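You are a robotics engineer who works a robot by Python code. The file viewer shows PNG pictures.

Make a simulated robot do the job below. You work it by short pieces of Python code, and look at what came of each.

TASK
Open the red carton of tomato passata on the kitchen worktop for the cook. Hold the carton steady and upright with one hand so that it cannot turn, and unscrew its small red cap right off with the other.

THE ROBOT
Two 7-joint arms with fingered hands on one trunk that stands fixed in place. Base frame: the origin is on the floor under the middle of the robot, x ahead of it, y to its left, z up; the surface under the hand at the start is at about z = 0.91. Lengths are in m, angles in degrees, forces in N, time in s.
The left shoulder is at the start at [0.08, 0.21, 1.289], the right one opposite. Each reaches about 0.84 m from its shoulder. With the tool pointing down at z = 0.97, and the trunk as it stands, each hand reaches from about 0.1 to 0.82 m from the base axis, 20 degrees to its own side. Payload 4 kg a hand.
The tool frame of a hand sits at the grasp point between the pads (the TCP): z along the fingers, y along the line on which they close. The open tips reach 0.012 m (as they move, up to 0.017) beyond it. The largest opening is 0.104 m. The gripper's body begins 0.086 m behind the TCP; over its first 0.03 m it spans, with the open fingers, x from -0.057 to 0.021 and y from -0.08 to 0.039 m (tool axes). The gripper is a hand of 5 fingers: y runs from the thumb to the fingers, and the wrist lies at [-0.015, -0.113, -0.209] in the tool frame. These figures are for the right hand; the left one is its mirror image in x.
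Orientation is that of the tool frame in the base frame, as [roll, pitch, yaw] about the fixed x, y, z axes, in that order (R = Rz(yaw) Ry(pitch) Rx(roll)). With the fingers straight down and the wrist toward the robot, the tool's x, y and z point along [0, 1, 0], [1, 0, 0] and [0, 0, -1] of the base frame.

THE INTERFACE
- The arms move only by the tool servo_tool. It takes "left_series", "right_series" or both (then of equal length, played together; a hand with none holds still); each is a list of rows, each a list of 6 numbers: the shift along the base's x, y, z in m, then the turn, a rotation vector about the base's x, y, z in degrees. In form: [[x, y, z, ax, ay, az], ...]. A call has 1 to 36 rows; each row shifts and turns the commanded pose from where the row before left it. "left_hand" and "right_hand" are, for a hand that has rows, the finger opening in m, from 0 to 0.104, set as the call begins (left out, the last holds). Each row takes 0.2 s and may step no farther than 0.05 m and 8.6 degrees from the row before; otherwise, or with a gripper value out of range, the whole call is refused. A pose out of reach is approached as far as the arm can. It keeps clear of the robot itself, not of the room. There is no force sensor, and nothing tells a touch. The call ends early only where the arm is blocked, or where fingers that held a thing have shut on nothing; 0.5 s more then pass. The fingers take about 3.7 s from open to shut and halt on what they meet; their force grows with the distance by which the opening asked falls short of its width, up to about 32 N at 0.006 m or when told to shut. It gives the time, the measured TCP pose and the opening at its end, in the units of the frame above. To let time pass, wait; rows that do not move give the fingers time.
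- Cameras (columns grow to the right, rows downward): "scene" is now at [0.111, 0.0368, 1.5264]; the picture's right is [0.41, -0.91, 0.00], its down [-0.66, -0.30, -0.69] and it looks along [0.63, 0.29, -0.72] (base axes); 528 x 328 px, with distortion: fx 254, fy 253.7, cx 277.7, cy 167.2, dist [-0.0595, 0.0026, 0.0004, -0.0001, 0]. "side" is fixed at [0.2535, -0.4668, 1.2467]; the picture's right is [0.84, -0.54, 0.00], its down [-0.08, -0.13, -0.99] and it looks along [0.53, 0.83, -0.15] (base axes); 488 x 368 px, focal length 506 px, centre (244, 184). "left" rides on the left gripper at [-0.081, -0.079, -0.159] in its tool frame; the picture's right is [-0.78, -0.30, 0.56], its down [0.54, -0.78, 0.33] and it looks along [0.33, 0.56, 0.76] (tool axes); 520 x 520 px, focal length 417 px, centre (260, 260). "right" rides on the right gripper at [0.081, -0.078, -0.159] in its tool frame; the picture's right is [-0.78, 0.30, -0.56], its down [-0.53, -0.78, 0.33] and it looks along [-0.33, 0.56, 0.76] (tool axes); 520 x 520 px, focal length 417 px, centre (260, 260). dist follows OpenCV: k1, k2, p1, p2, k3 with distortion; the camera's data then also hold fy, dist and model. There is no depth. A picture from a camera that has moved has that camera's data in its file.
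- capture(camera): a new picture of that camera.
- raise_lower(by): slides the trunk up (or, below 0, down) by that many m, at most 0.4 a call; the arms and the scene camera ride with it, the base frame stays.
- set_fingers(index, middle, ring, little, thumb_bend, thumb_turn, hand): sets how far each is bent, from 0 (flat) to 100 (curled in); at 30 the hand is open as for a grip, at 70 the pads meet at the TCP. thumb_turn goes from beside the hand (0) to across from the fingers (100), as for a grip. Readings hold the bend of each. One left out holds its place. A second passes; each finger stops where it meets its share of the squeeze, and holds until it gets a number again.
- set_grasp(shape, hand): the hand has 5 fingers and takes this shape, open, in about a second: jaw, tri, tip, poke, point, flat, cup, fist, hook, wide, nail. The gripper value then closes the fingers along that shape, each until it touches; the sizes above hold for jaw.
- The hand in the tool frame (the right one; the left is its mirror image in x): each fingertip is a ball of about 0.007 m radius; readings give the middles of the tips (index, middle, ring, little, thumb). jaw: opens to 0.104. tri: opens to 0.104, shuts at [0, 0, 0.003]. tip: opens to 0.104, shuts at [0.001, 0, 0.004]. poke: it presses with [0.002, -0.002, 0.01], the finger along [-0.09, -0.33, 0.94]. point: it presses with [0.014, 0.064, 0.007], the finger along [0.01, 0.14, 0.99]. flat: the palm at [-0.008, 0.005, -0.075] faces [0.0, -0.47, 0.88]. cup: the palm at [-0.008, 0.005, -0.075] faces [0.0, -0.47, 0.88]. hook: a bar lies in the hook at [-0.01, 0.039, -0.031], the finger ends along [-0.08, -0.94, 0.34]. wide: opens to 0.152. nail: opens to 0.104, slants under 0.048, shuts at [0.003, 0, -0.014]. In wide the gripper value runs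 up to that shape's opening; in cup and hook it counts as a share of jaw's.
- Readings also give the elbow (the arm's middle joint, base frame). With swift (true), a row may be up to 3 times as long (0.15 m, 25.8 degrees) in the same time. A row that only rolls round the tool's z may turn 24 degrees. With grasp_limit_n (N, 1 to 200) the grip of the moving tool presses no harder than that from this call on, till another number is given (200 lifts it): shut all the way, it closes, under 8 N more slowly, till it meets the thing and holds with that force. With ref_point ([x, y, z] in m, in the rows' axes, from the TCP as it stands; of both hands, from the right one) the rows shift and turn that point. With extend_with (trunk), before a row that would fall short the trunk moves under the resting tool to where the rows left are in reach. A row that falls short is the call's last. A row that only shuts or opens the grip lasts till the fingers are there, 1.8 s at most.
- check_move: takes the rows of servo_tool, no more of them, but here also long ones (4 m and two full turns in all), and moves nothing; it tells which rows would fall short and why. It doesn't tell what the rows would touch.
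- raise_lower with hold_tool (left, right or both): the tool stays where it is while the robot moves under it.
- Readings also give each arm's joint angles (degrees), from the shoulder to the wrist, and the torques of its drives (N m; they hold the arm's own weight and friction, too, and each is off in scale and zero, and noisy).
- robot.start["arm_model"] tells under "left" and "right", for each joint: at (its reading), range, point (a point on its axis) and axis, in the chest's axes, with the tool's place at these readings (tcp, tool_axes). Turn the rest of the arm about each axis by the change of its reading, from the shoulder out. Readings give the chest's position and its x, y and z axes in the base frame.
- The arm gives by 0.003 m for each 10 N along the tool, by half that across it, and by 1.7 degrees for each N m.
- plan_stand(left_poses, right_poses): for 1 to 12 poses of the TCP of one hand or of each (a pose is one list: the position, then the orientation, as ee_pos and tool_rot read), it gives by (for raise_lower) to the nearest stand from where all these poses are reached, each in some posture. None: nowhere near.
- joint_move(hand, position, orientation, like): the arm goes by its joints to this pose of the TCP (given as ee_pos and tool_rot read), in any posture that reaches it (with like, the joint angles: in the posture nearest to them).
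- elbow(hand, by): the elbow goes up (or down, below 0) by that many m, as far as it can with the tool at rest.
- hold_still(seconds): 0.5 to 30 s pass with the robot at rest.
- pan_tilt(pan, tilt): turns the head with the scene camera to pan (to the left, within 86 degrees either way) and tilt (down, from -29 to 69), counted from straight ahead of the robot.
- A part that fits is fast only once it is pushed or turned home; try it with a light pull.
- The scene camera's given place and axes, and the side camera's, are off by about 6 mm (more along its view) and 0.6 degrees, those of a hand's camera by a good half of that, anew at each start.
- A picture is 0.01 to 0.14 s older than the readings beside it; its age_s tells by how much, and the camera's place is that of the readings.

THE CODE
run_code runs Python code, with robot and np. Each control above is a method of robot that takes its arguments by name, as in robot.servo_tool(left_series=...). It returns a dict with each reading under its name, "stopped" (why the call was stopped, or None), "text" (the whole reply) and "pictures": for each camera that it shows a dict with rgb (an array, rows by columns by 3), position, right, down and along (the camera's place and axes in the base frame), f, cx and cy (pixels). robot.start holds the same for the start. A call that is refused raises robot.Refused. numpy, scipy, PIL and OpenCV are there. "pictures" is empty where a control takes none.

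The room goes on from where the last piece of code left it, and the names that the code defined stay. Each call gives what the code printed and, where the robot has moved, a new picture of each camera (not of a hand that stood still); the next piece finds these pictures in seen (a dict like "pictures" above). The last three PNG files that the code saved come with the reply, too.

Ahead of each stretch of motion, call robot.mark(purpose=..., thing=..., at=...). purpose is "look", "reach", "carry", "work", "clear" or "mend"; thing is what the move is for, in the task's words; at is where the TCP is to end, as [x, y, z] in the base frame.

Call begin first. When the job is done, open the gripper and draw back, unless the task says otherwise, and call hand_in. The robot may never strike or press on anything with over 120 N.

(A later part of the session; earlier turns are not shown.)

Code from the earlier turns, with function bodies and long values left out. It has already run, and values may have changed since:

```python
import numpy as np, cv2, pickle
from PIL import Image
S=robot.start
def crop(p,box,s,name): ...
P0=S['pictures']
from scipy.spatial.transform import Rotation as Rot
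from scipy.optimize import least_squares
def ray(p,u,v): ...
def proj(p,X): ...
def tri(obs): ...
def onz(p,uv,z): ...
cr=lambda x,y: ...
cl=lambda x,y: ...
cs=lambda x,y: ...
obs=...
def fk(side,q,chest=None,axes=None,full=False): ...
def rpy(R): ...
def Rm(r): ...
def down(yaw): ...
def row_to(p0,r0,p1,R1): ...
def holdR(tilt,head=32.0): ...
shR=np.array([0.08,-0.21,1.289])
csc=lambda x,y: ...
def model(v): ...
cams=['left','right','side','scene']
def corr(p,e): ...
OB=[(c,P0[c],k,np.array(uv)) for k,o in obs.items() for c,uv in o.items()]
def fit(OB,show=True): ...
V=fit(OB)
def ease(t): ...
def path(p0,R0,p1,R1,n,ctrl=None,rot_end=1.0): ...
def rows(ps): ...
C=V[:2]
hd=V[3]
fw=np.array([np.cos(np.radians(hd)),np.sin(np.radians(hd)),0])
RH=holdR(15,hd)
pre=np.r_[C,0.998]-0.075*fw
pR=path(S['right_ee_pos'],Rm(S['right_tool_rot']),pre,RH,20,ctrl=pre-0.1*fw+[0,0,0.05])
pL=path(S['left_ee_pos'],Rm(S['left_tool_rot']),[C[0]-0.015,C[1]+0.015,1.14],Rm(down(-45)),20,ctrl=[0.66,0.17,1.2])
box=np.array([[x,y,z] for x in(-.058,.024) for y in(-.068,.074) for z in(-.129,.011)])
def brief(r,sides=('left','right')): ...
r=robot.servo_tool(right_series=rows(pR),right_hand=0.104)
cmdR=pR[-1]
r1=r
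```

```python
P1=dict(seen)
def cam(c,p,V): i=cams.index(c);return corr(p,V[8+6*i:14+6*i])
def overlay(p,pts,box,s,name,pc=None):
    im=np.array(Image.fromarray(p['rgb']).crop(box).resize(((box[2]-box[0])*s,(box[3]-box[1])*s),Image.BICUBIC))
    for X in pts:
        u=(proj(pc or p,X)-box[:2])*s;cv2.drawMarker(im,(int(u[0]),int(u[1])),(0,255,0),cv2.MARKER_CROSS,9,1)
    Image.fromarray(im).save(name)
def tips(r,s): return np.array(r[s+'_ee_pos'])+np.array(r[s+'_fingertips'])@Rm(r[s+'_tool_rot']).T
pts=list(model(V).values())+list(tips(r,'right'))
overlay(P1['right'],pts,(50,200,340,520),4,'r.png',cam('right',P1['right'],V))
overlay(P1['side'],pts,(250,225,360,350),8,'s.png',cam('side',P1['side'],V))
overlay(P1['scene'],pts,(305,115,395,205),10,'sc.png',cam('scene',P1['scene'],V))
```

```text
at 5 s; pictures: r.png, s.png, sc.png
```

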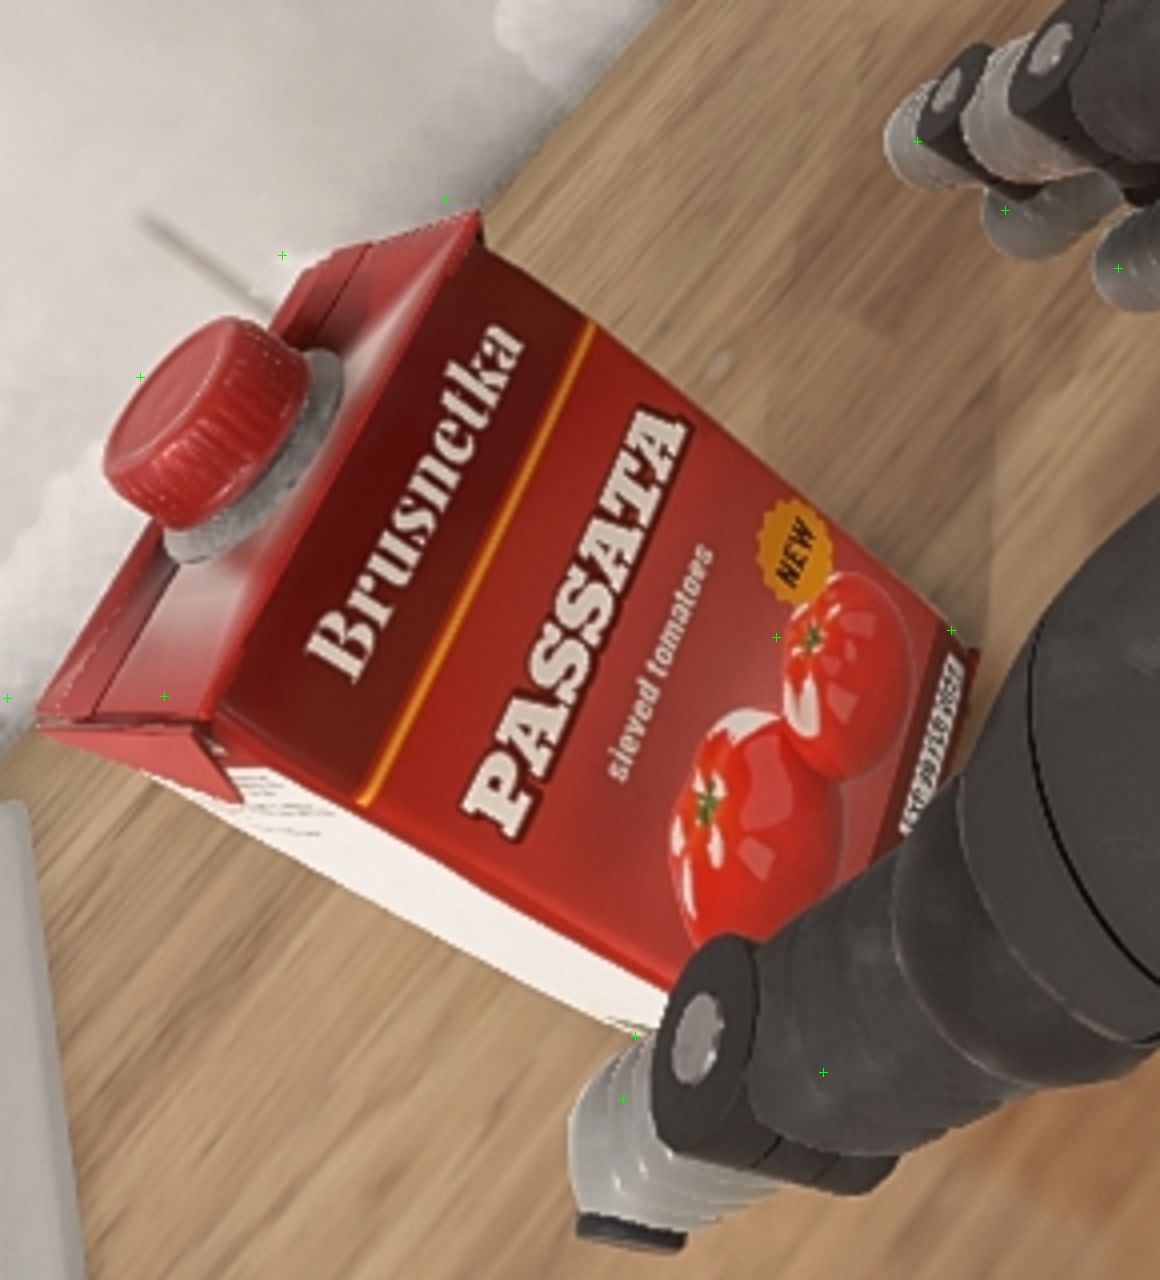

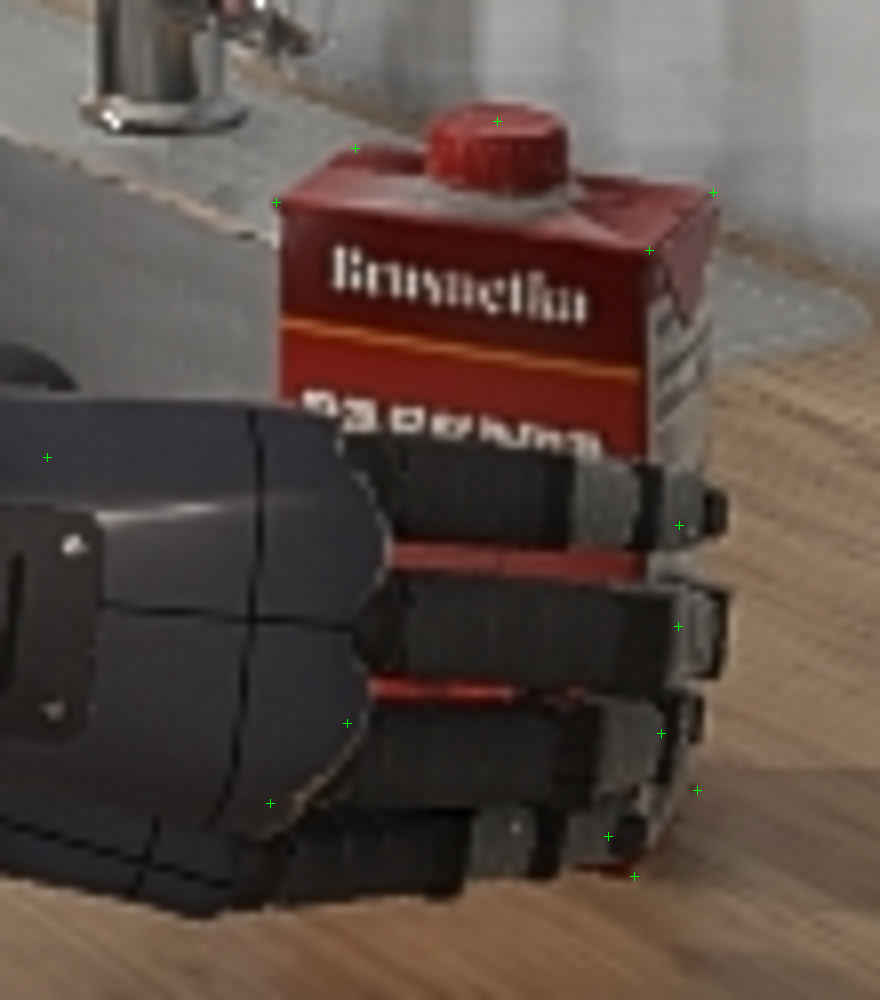

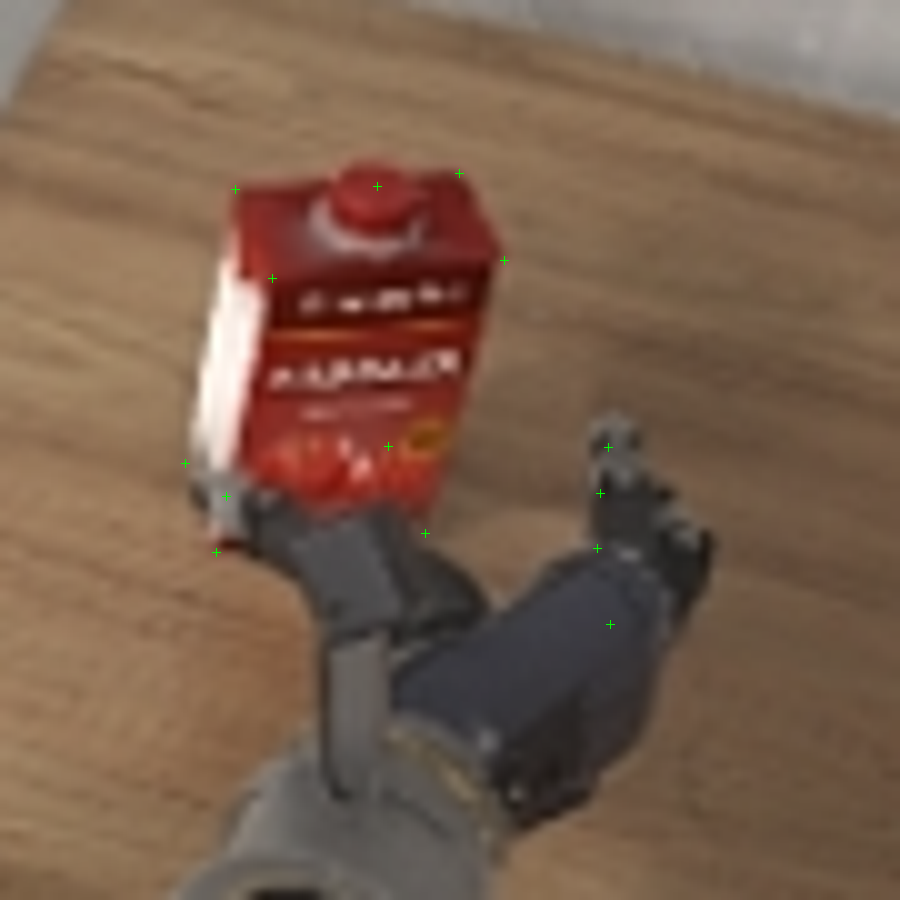

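```python
c1=lambda x,y:np.array([50+x/4,200+y/4])
for k,uv in dict(TFL=(208,718),TFR=(478,211),TBL=(38,716),TBR=(305,268),BFR=(978,650),cap=(170,395)).items(): OB.append(('right',P1['right'],k,c1(*uv)))
T=tips(r,'right')
for i,uv in ((0,(935,138)),(1,(1032,212)),(2,(1140,265)),(4,(640,1140))): OB.append(('right',P1['right'],T[i],c1(*uv)))
V=fit(OB)
C=V[:2];hd=V[3];fw=np.array([np.cos(np.radians(hd)),np.sin(np.radians(hd)),0])
RH=holdR(15,hd)
pR=path(cmdR[0],cmdR[1],np.r_[C,0.982]-0.002*fw,RH,8)
print(robot.check_move(right_series=rows(pR))['text'])
def ik(side,q0,P,R,chest=None):
    q=np.array(q0,float)
    for _ in range(30):
        def e(q):
            p,Rr=fk(side,q,chest);return np.r_[P-p,Rot.from_matrix(R@Rr.T).as_rotvec()*0.2]
        e0=e(q);J=np.array([(e(q+np.eye(7)[i]*0.01)-e0)/0.01 for i in range(7)]).T
        dq=-np.linalg.pinv(J)@e0;q+=dq*min(1,5/np.abs(dq).max())
        if np.linalg.norm(e0)<1e-5:break
    return q
q=r['right_joint angles']
for p,R in pR: q=ik('right',q,p,R);print(q.round(1))
```

```text
[ 0.7417  0.0988  0.9104 31.1181  0.0723  0.0423  0.1202  0.0149] 
 sd [0.0018 0.0005 0.0015 0.3662 0.0005 0.0006 0.0008 0.0005] 
 [[ 0.0004  0.0012  0.0039 -0.2373 -0.0306  0.0484]
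 [-0.0034  0.0008  0.008  -0.0874 -0.2094  0.0324]
 [ 0.0017  0.0005 -0.0027 -0.1797  0.3627  0.1983]
 [ 0.0032 -0.0007 -0.0024  0.1382  0.328   0.175 ]] rms 0.6853863140433716
right hand would fall short: row 6, 7 (row 6: joint 7 at its end (1 is at the shoulder); short by 0.01 m and 0.0 degrees; another posture of the arm reaches the last pose; with extend_with the robot looks for a place from which the rows are in reach)
right fingertips at the last pose, as now bent (base frame): [[0.773, 0.05, 0.987], [0.771, 0.047, 0.97], [0.764, 0.043, 0.955], [0.744, 0.033, 0.945], [0.711, 0.148, 0.981]]
[ -62.2   40.9   55.1   56.  -108.6  -26.1  160.9]
[ -61.3   41.3   54.4   54.9 -109.4  -26.3  161.8]
[ -59.1   42.3   52.4   51.9 -111.3  -27.   164.3]
[ -55.9   43.9   49.5   47.3 -114.   -28.   167.9]
[ -52.3   46.    46.2   41.5 -117.1  -29.4  172.1]
[ -48.6   48.5   42.7   35.  -120.2  -31.2  176.7]
[ -45.3   51.1   39.5   28.4 -122.9  -33.   181.1]
[ -42.8   53.3   37.1   22.9 -125.   -34.6  184.6]
[ -41.8   54.3   36.2   20.5 -125.8  -35.3  186. ]
at 5 s; pictures: scene, side
```

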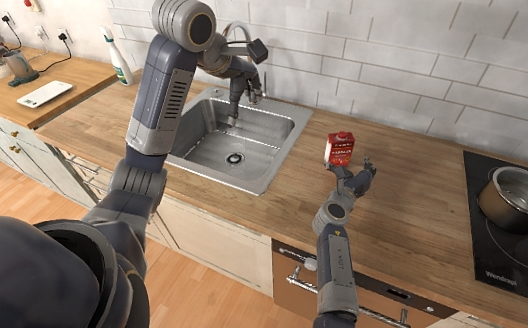

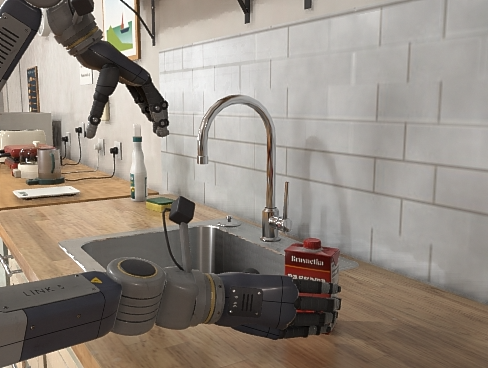

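```python
V2=fit([o for o in OB if isinstance(o[2],str)])
for tilt in (18,20,22,25,28):
  for z in (0.98,0.988):
    pR=path(cmdR[0],cmdR[1],np.r_[C,z]-0.003*fw,holdR(tilt,hd),8,rot_end=0.8)
    q=r1['right_joint angles']
    for p,R in pR: q=ik('right',q,p,R)
    Z=[0]*6
    L=[Z]*8+[row_to(r1['left_ee_pos'],r1['left_tool_rot'],[C[0],C[1],1.13],Rm(down(-45))),[0,0,-0.087,0,0,0]]+[[0,0,0,0,0,10]]*9
    t=robot.check_move(right_series=rows(pR)+[Z]*11,left_series=L)['text']
    print(tilt,z,q.round(0),[l for l in t.split('\n') if 'fingertips' not in l])
```

```text
[ 0.7388  0.1005  0.9122 31.1307  0.0723  0.0423  0.1202  0.0149] 
 sd [0.0025 0.0011 0.0024 0.3697 0.0006 0.0006 0.0009 0.0005] 
 [[-0.0001  0.0023  0.003  -0.3194 -0.0449  0.084 ]
 [-0.0038  0.0015  0.0038 -0.1158 -0.2409 -0.0306]
 [ 0.0004 -0.0002 -0.0032 -0.1124  0.2132  0.1997]
 [ 0.0025 -0.0008 -0.0028  0.1306  0.2358  0.1602]] rms 0.6601455700718457
18 0.98 [ -43.   55.   40.   23. -123.  -34.  178.] ['every row is in reach']
18 0.988 [ -44.   55.   42.   25. -122.  -33.  175.] ['every row is in reach']
20 0.98 [ -44.   55.   43.   24. -121.  -34.  173.] ['every row is in reach']
20 0.988 [ -45.   55.   44.   26. -120.  -33.  170.] ['every row is in reach']
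22 0.98 [ -44.   56.   45.   24. -119.  -33.  168.] ['every row is in reach']
22 0.988 [ -46.   56.   47.   27. -118.  -33.  165.] ['every row is in reach']
25 0.98 [ -45.   57.   49.   25. -117.  -33.  161.] ['every row is in reach']
25 0.988 [ -46.   58.   50.   27. -116.  -33.  158.] ['every row is in reach']
28 0.98 [ -46.   59.   52.   25. -115.  -34.  155.] ['every row is in reach']
28 0.988 [ -47.   59.   53.   27. -114.  -34.  152.] ['every row is in reach']
at 5 s; pictures: scene, side
```

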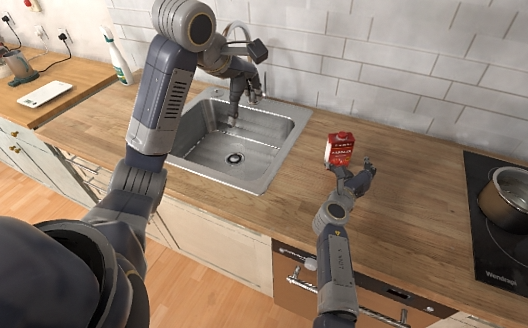

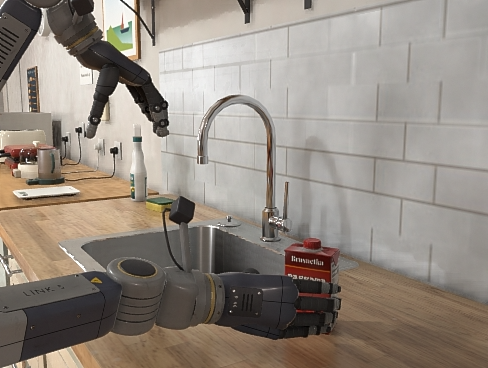

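```python
C=(V[:2]+V2[:2])/2
pR=path(cmdR[0],cmdR[1],np.r_[C,0.981]-0.002*fw,holdR(23,hd),8,rot_end=0.8)
robot.mark(purpose='reach',thing='red carton of tomato passata',at=[float(x) for x in pR[-1][0]])
r=robot.servo_tool(right_series=rows(pR));cmdR=pR[-1];print(cmdR[0],rpy(cmdR[1]));brief(r,['right']);r2=r
P2={c:robot.capture(camera=c)['pictures'][c] for c in cams}
pts=list(model(V2).values())+list(tips(r,'right'))
overlay(P2['right'],pts,(0,130,340,520),3,'r.png',cam('right',P2['right'],V2))
overlay(P2['left'],pts,(390,0,520,200),6,'l.png',cam('left',P2['left'],V2))
overlay(P2['scene'],pts,(300,115,390,205),10,'sc.png',cam('scene',P2['scene'],V2))
```

```text
[0.7385 0.0986 0.981 ] [180.     -67.      31.1181]
stopped: None t 7.2 chest [0.0041, 0.0028, 1.2884]
  right ee_pos [0.7376, 0.0975, 0.9806]
  right tool_rot [179.9, -67.1, 30.8]
  right gripper_width 0.1038
  right bend [30.0, 30.0, 30.0, 30.0, 30.0, 97.0]
  right fingertips [[0.0057, 0.058, 0.0022], [-0.0112, 0.0589, 0.0041], [-0.0285, 0.0588, 0.0], [-0.0432, 0.0569, -0.0194], [0.0003, -0.0587, 0.0022]]
  right joint angles [-46.1, 56.0, 47.6, 26.6, -118.4, -33.3, 164.9]
  right joint torques [0.16, 15.2, -1.6, 5.84, -0.66, 0.09, 0.05]
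  right elbow [0.2417, -0.028, 1.109]
at 7 s; pictures: scene, right, side, r.png, l.png, sc.png
```

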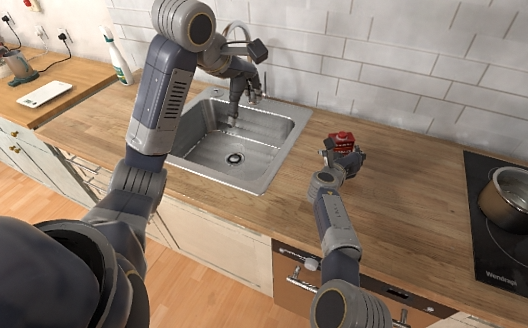

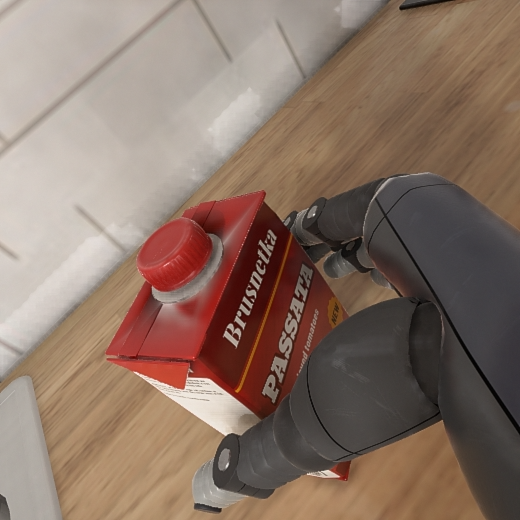

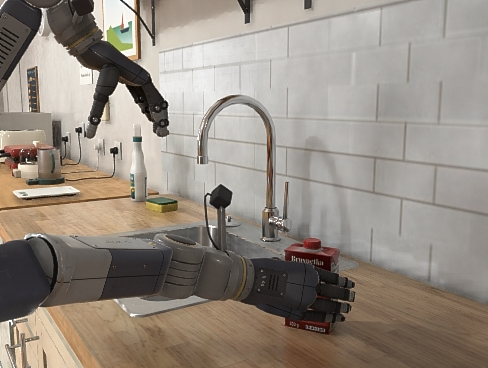

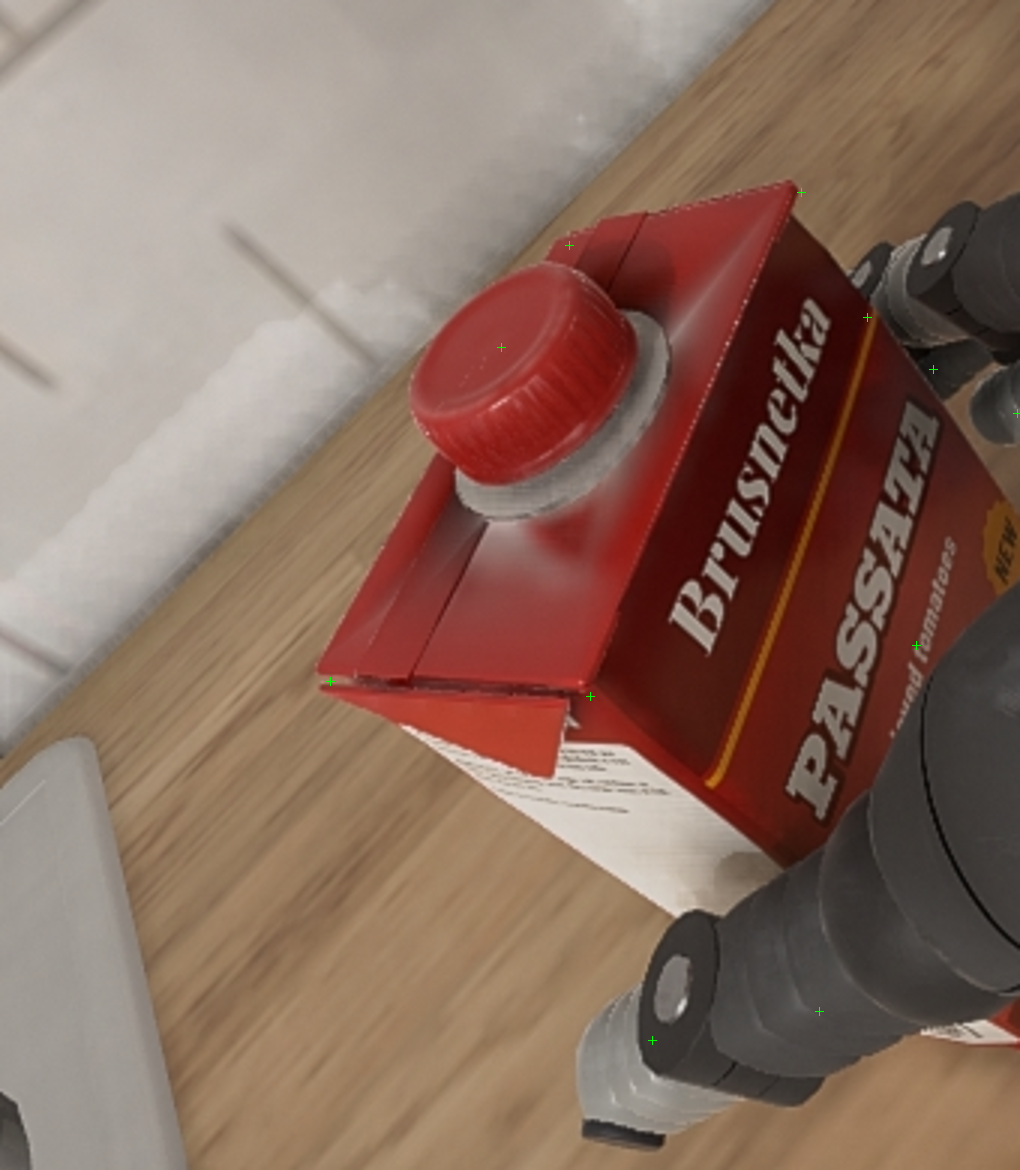

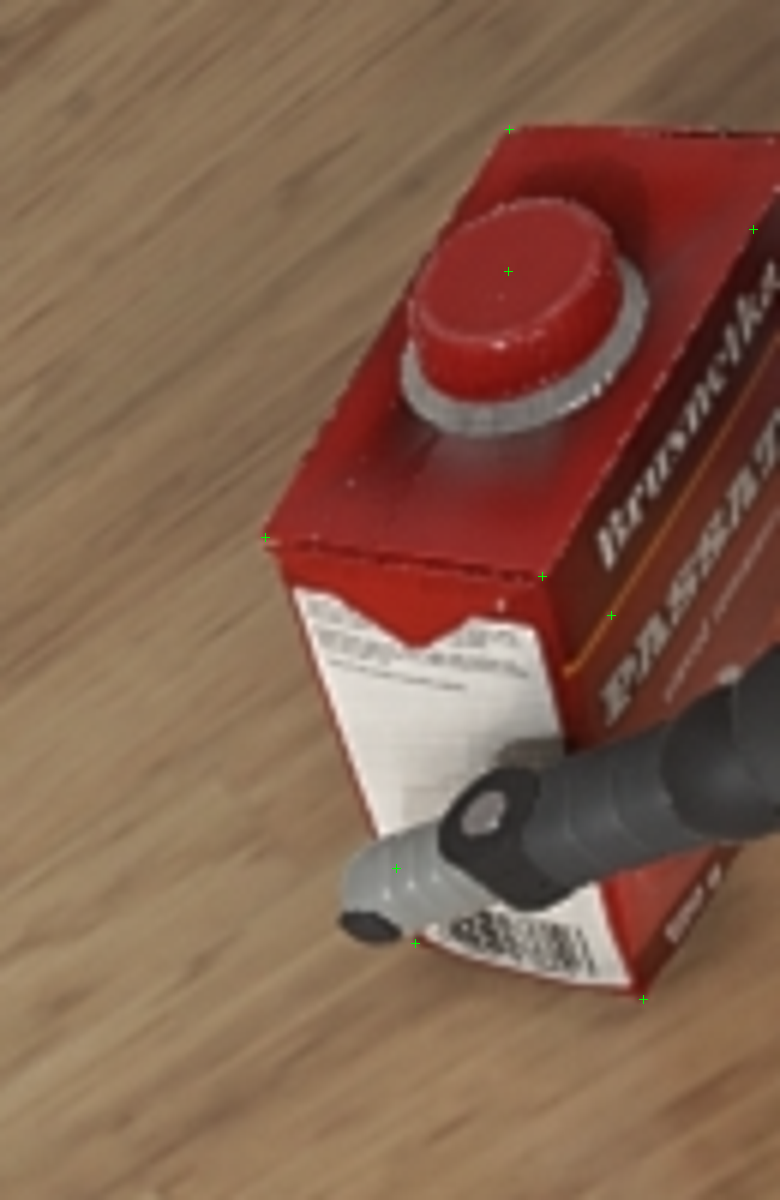

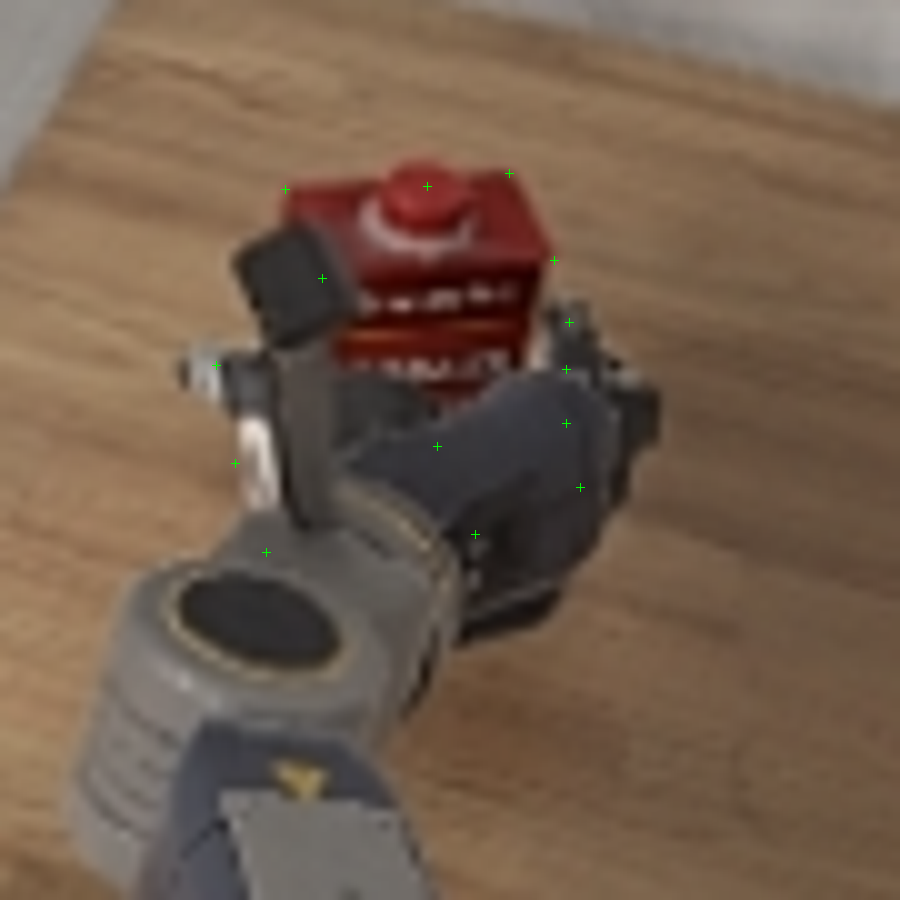

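```python
Z=[0.0]*6
r=robot.servo_tool(right_series=[Z],right_hand=0.060,grasp_limit_n=15);brief(r,['right']);r3=r
P3={c:robot.capture(camera=c)['pictures'][c] for c in cams}
pts=list(model(V2).values())+list(tips(r,'right'))
overlay(P3['right'],pts,(0,130,340,520),3,'r.png',cam('right',P3['right'],V2))
overlay(P3['left'],pts,(390,0,520,200),6,'l.png',cam('left',P3['left'],V2))
overlay(P3['side'],pts,(250,225,370,350),8,'s.png',cam('side',P3['side'],V2))
```

```text
stopped: None t 8.5 chest [0.004, 0.0029, 1.2884]
  right ee_pos [0.7374, 0.0975, 0.9804]
  right tool_rot [179.6, -67.1, 31.2]
  right gripper_width 0.0703
  right bend [43.0, 43.0, 43.0, 45.0, 44.0, 99.0]
  right fingertips [[0.0065, 0.0417, 0.0035], [-0.011, 0.043, 0.0045], [-0.0283, 0.0423, 0.0002], [-0.0436, 0.0409, -0.0119], [-0.0002, -0.0405, 0.0024]]
  right joint angles [-46.1, 55.9, 47.6, 26.7, -118.4, -33.2, 164.9]
  right joint torques [0.56, 15.18, -1.7, 5.35, -0.64, 0.04, 0.11]
  right elbow [0.2346, -0.0255, 1.1086]
at 8 s; pictures: scene, right, side, r.png, l.png, s.png
```

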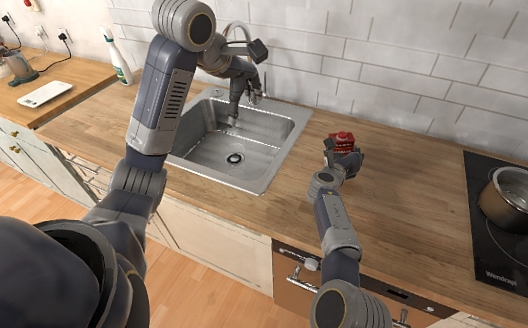

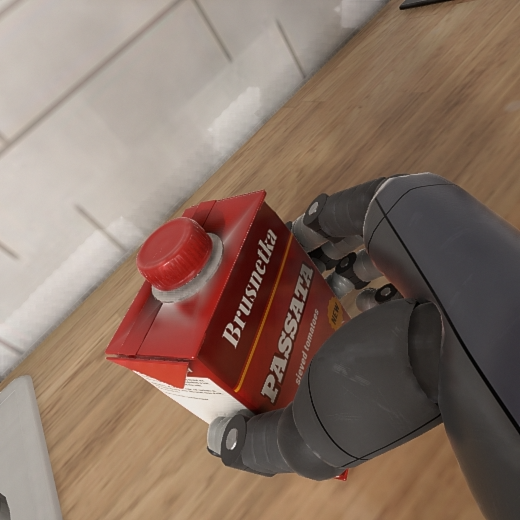

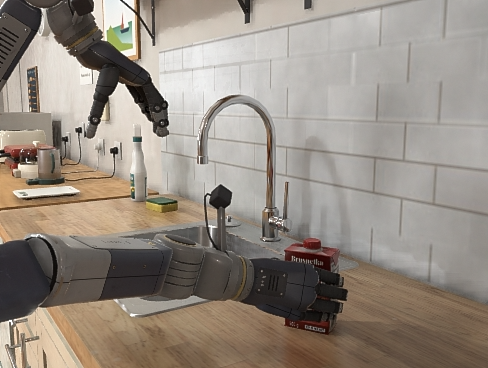

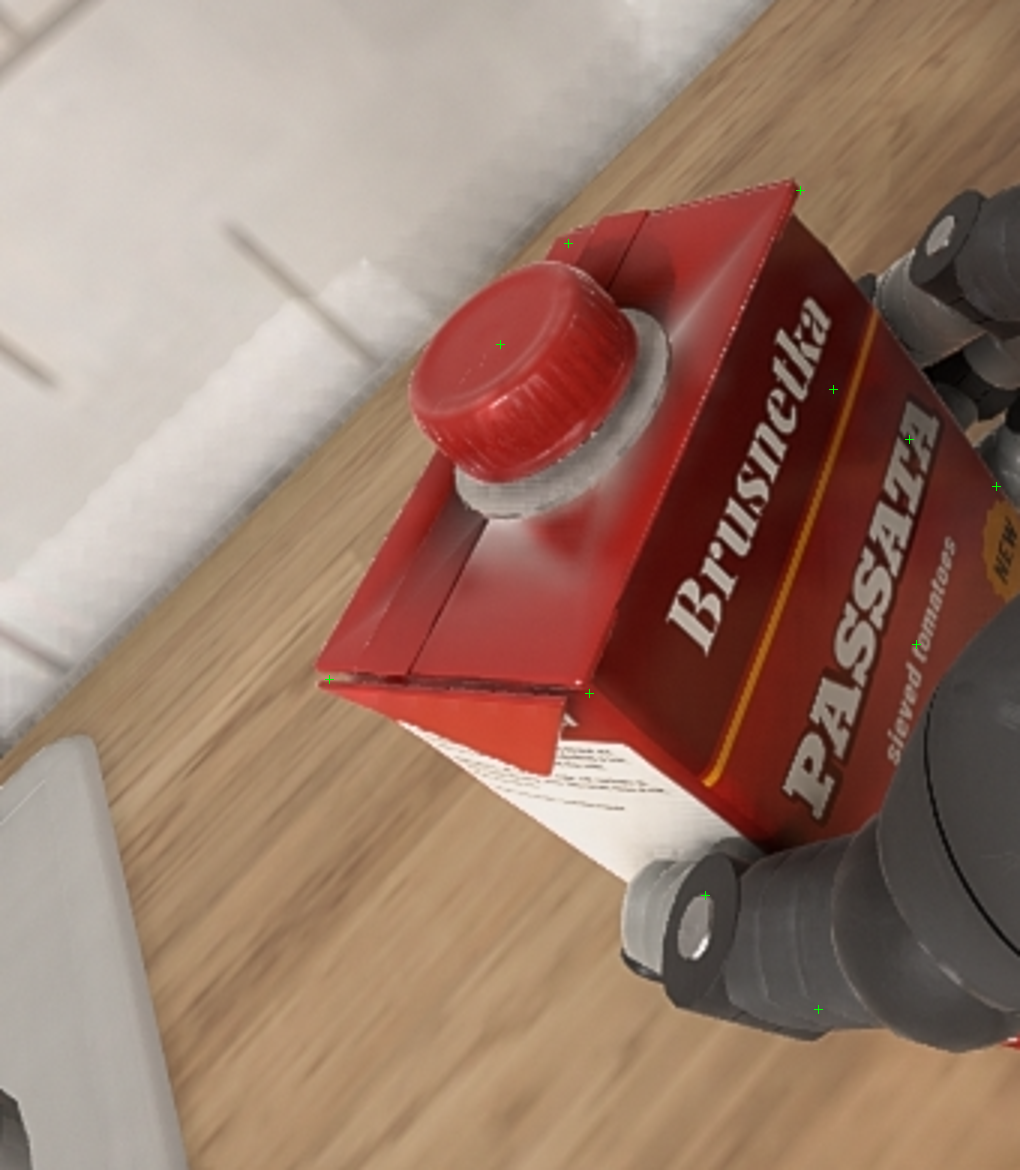

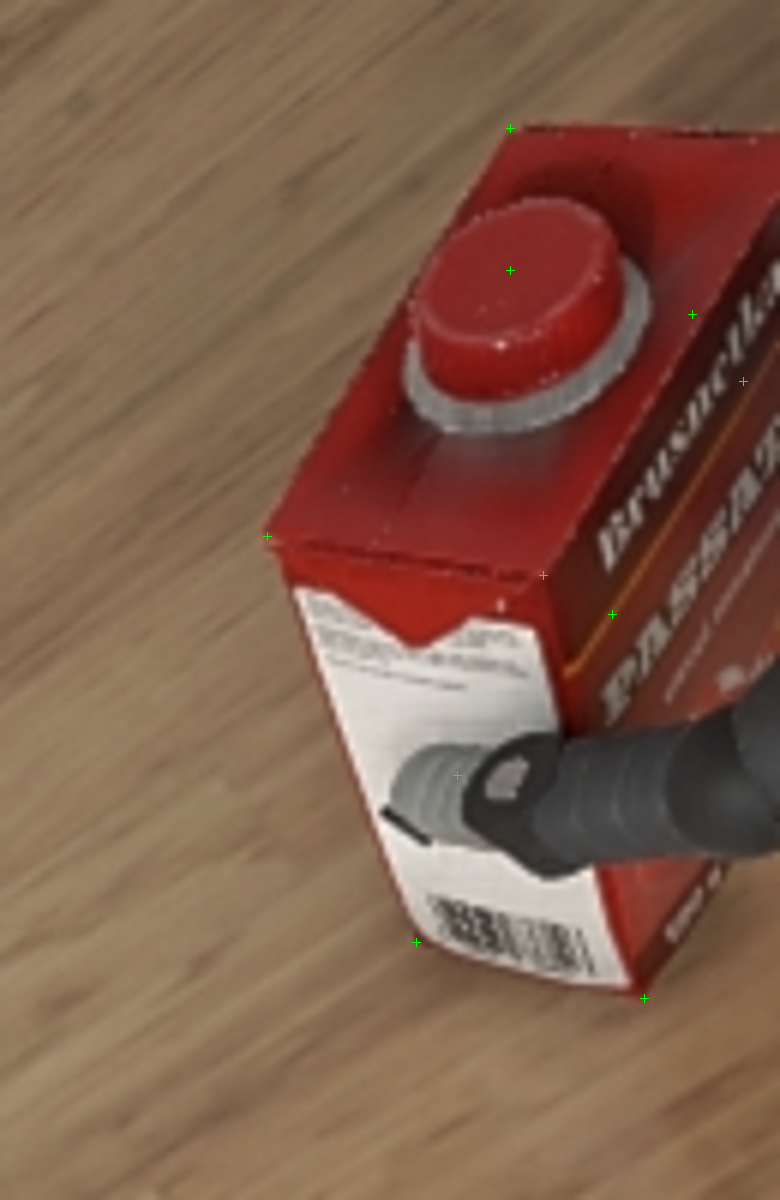

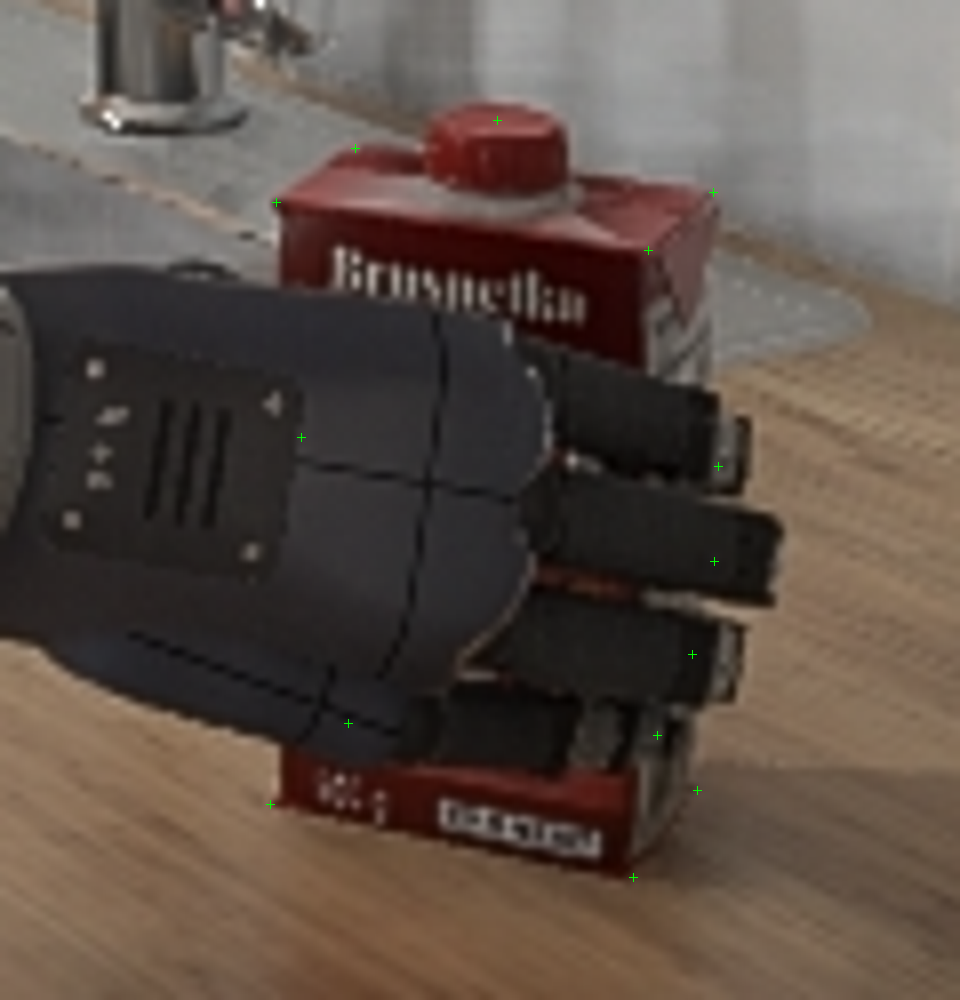

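```python
C=np.array([0.7398,0.0985])
robot.mark(purpose='reach',thing='small red cap',at=[0.740,0.0985,1.045])
r=robot.set_grasp(shape='tri',hand='left');brief(r,['left'])
p0=np.array([0.5300,0.2988,1.2060])
pL=path(p0,Rm(down(0)),[C[0],C[1],1.08],Rm(down(-46)),16,ctrl=[C[0]-0.02,C[1]+0.02,1.19])
t=robot.check_move(left_series=rows(pL))['text'];print(t)
if 'every row is in reach' in t:
    r=robot.servo_tool(left_series=rows(pL),left_hand=0.048);cmdL=pL[-1];brief(r);r4=r
    P4={c:robot.capture(camera=c)['pictures'][c] for c in cams}
    pts=list(model(V2).values())+list(tips(r,'left'))
    overlay(P4['right'],pts,(0,60,340,420),3,'r.png',cam('right',P4['right'],V2))
    overlay(P4['left'],pts,(160,160,440,440),4,'l.png',cam('left',P4['left'],V2))
    overlay(P4['side'],pts,(250,170,370,295),8,'s.png',cam('side',P4['side'],V2))
```

```text
stopped: None t 9.4 chest [0.0041, 0.0029, 1.2884]
  left ee_pos [0.5305, 0.2985, 1.2058]
  left tool_rot [-179.9, 0.1, 90.1]
  left gripper_width 0.1021
  left bend [31.0, 30.0, 92.0, 92.0, 30.0, 97.0]
  left fingertips [[-0.0089, 0.058, 0.0026], [0.0089, 0.059, 0.0038], [0.0243, -0.0076, -0.0501], [0.0367, -0.0084, -0.0562], [-0.0004, -0.0588, 0.0018]]
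  left joint angles [40.9, 68.3, -30.7, 96.0, 42.7, -111.4, 15.0]
  left joint torques [0.3, 18.1, 3.4, 2.36, -0.28, 0.79, 0.01]
  left elbow [0.2813, 0.3961, 1.1615]
every row is in reach
left fingertips at the last pose, as now bent (base frame): [[0.773, 0.05, 1.078], [0.787, 0.062, 1.077], [0.752, 0.121, 1.131], [0.76, 0.13, 1.137], [0.698, 0.14, 1.079]]
stopped: None t 13.9 chest [0.0056, 0.001, 1.2897]
  left ee_pos [0.7392, 0.0976, 1.081]
  left tool_rot [-179.7, 0.1, 44.2]
  left gripper_width 0.048
  left bend [51.0, 52.0, 95.0, 96.0, 51.0, 100.0]
  left fingertips [[-0.0089, 0.0308, 0.0048], [0.0081, 0.0314, 0.0047], [0.0249, -0.0059, -0.0555], [0.037, -0.0077, -0.0618], [0.0001, -0.0325, 0.0037]]
  left joint angles [2.8, 83.6, -36.2, 16.8, 60.0, -68.6, -41.8]
  left joint torques [0.42, 24.23, 1.49, 6.63, 0.67, 0.52, 0.09]
  left elbow [0.3744, 0.2369, 1.2417]
  right ee_pos [0.7377, 0.0974, 0.9804]
  right tool_rot [179.6, -67.1, 31.1]
  right gripper_width 0.0676
  right bend [43.0, 43.0, 43.0, 46.0, 45.0, 99.0]
  right fingertips [[0.0065, 0.0417, 0.0035], [-0.0099, 0.0438, 0.0051], [-0.027, 0.0418, -0.0003], [-0.0436, 0.0409, -0.0119], [0.0001, -0.0413, 0.003]]
  right joint angles [-46.1, 55.9, 47.5, 26.6, -118.5, -33.5, 165.1]
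  right joint torques [-0.25, 14.64, -1.47, 5.79, -0.59, 0.14, 0.03]
  right elbow [0.234, -0.0247, 1.112]
at 14 s; pictures: scene, left, side, r.png, l.png, s.png
```

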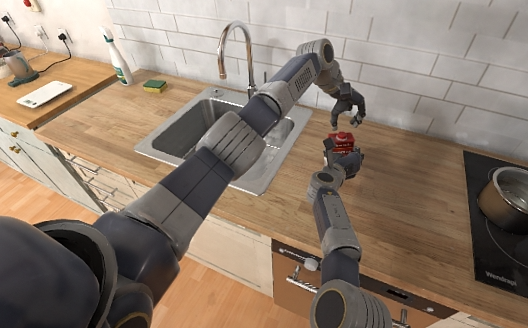

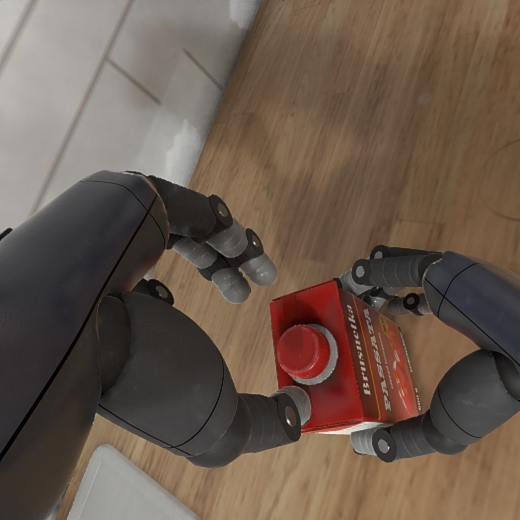

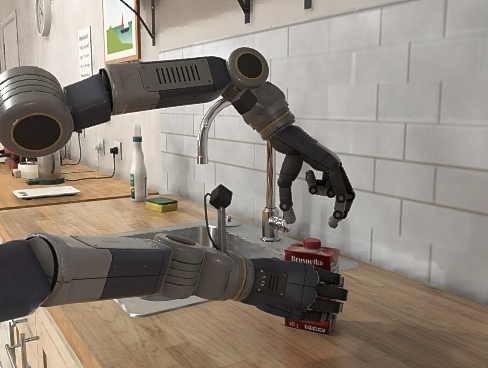

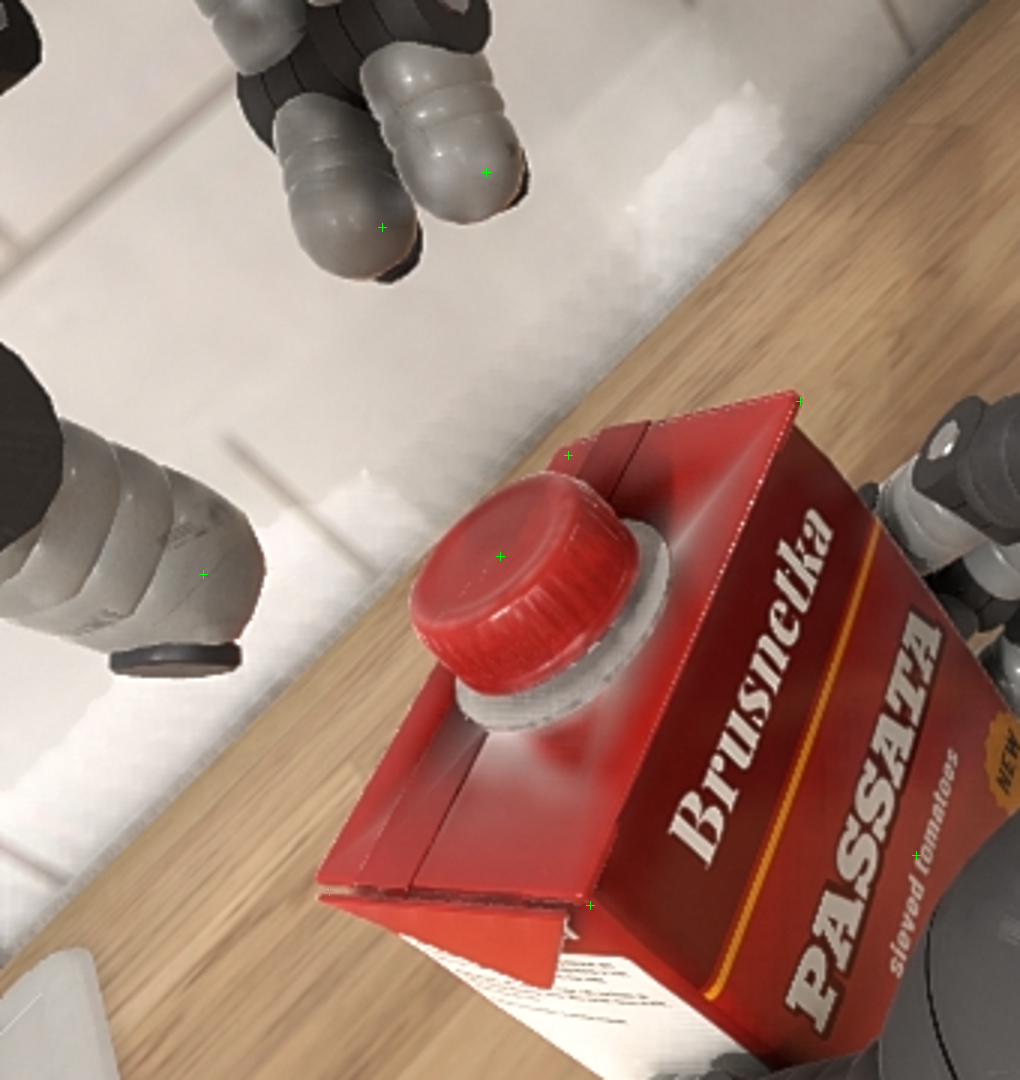

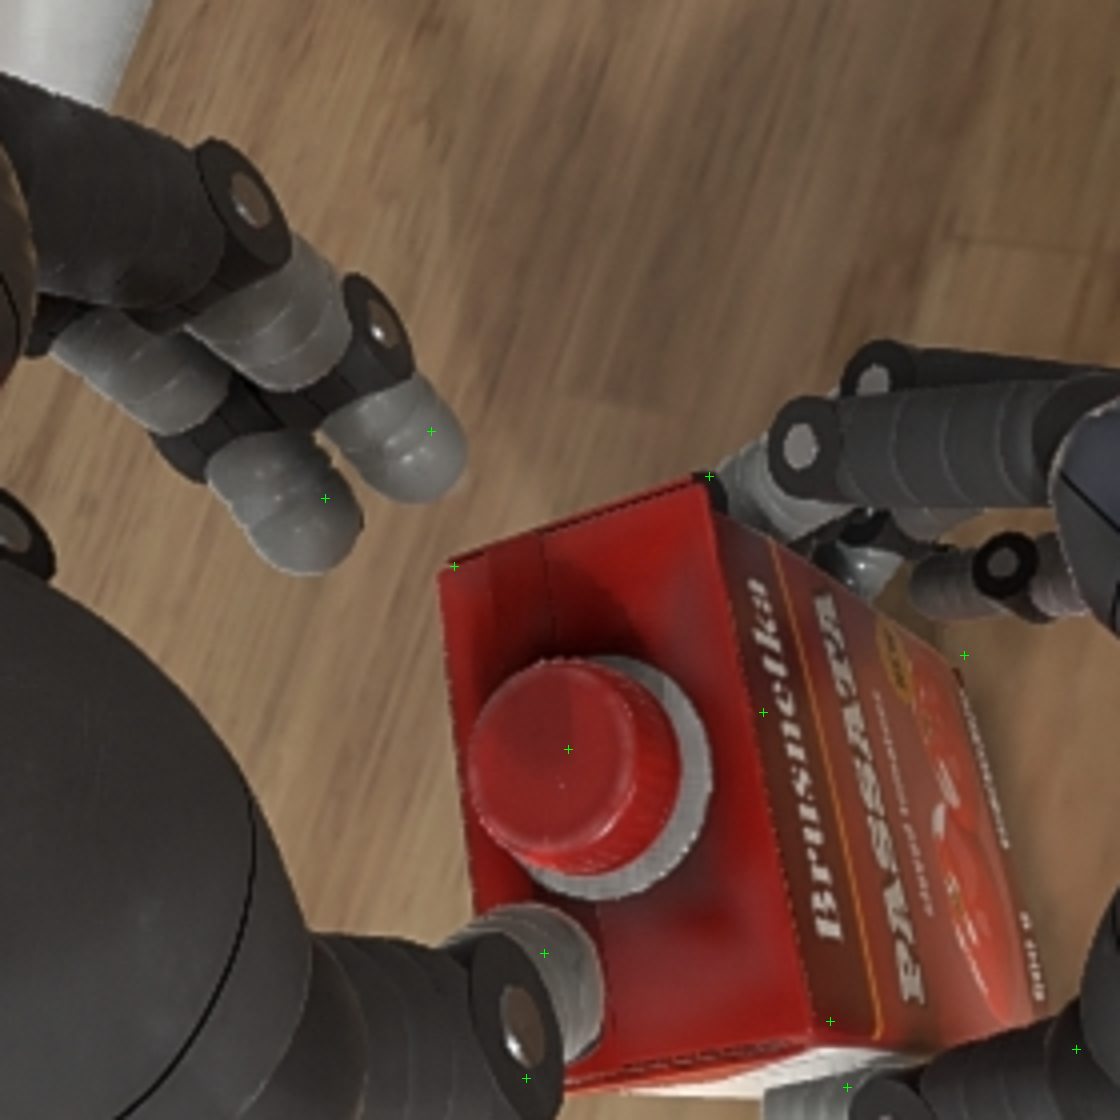

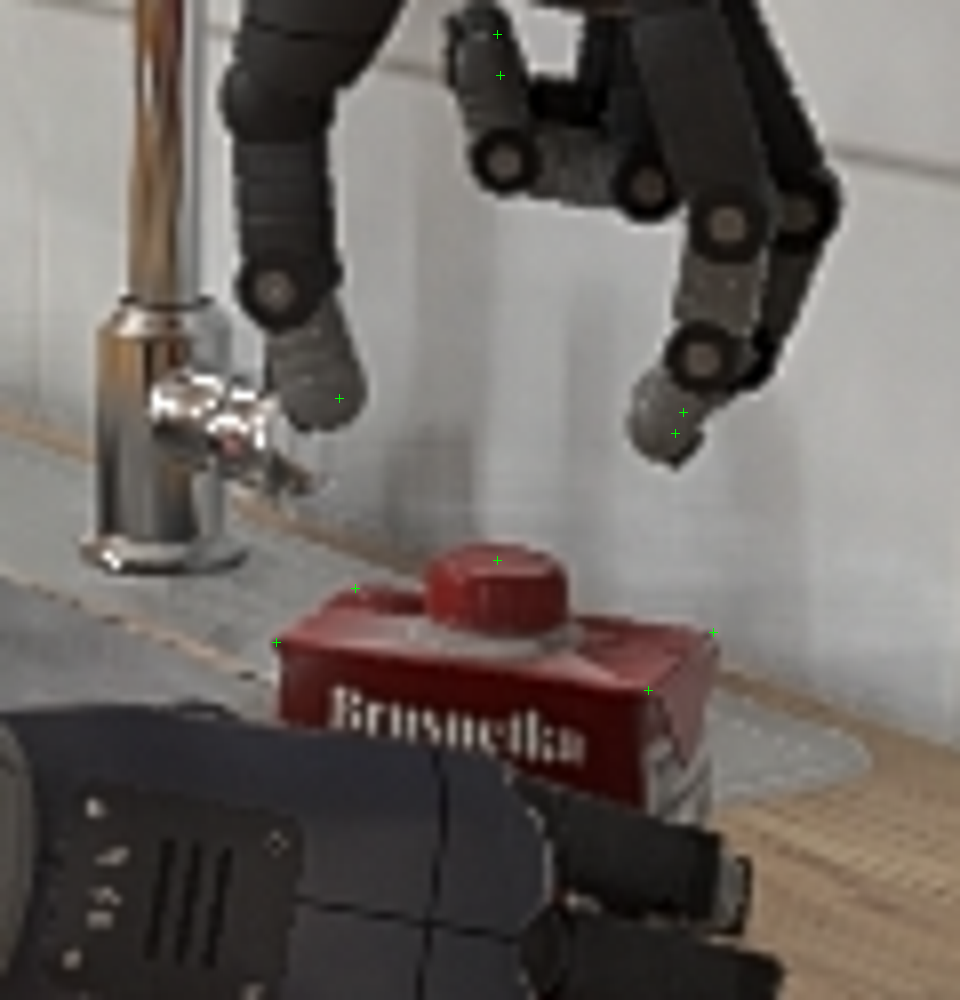

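```python
OB2=[o for o in OB if isinstance(o[2],str)]+[o for o in OB if not isinstance(o[2],str)][:3]
a=lambda x,y:np.array([x/3,60+y/3]);b=lambda x,y:np.array([160+x/4,160+y/4]);c_=lambda x,y:np.array([250+x/8,170+y/8])
TL=tips(r4,'left')
for k,uv in dict(TFL=(583,895),TFR=(796,391),TBL=(318,880),TBR=(556,449),cap=(492,550)).items(): OB2.append(('right',P4['right'],k,a(*uv)))
for k,uv in dict(TFL=(815,1030),TFR=(703,478),TBR=(438,570),cap=(553,755),BFR=(960,672)).items(): OB2.append(('left',P4['left'],k,b(*uv)))
for i,uv in((0,(464,160)),(1,(354,216)),(4,(185,570))): OB2.append(('right',P4['right'],TL[i],a(*uv)))
for i,uv in((0,(411,447)),(1,(306,519)),(4,(530,985))): OB2.append(('left',P4['left'],TL[i],b(*uv)))
for i,uv in((0,(666,425)),(4,(322,390))): OB2.append(('side',P4['side'],TL[i],c_(*uv)))
V3=fit(OB2);M=model(V3);print(M['cap'],M['TFL'],TL)
th=np.linspace(0,2*np.pi,24,endpoint=False)
ring=lambda c,rad,dz:[np.array(c)+[rad*np.cos(t),rad*np.sin(t),dz] for t in th]
pts=ring(M['cap'],0.013,-0.001)+ring(M['cap'],0.013,-0.012)+list(TL)+list(M.values())
overlay(P4['right'],pts,(0,60,340,420),3,'r.png',cam('right',P4['right'],V3))
overlay(P4['left'],pts,(160,160,440,440),4,'l.png',cam('left',P4['left'],V3))
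```

```text
[ 0.7411  0.0992  0.911  30.7886  0.0719  0.0428  0.1199  0.0147] 
 sd [0.0006 0.0003 0.0009 0.2715 0.0004 0.0004 0.0007 0.0004] 
 [[ 0.0017  0.0014  0.0069 -0.0904 -0.0482  0.0538]
 [-0.0026  0.0018  0.0075 -0.0141 -0.3536  0.0871]
 [ 0.0012  0.0007 -0.0007 -0.1675  0.37    0.2305]
 [ 0.0031 -0.0007 -0.0023  0.1393  0.3064  0.1907]] rms 0.7716469215133701
[0.7411 0.0992 1.0457] [0.7043 0.1191 1.0309] [[0.7543 0.0693 1.0761]
 [0.7669 0.0807 1.0761]
 [0.7532 0.119  1.1365]
 [0.7607 0.1288 1.1428]
 [0.7166 0.121  1.0775]]
at 14 s; pictures: r.png, l.png
```

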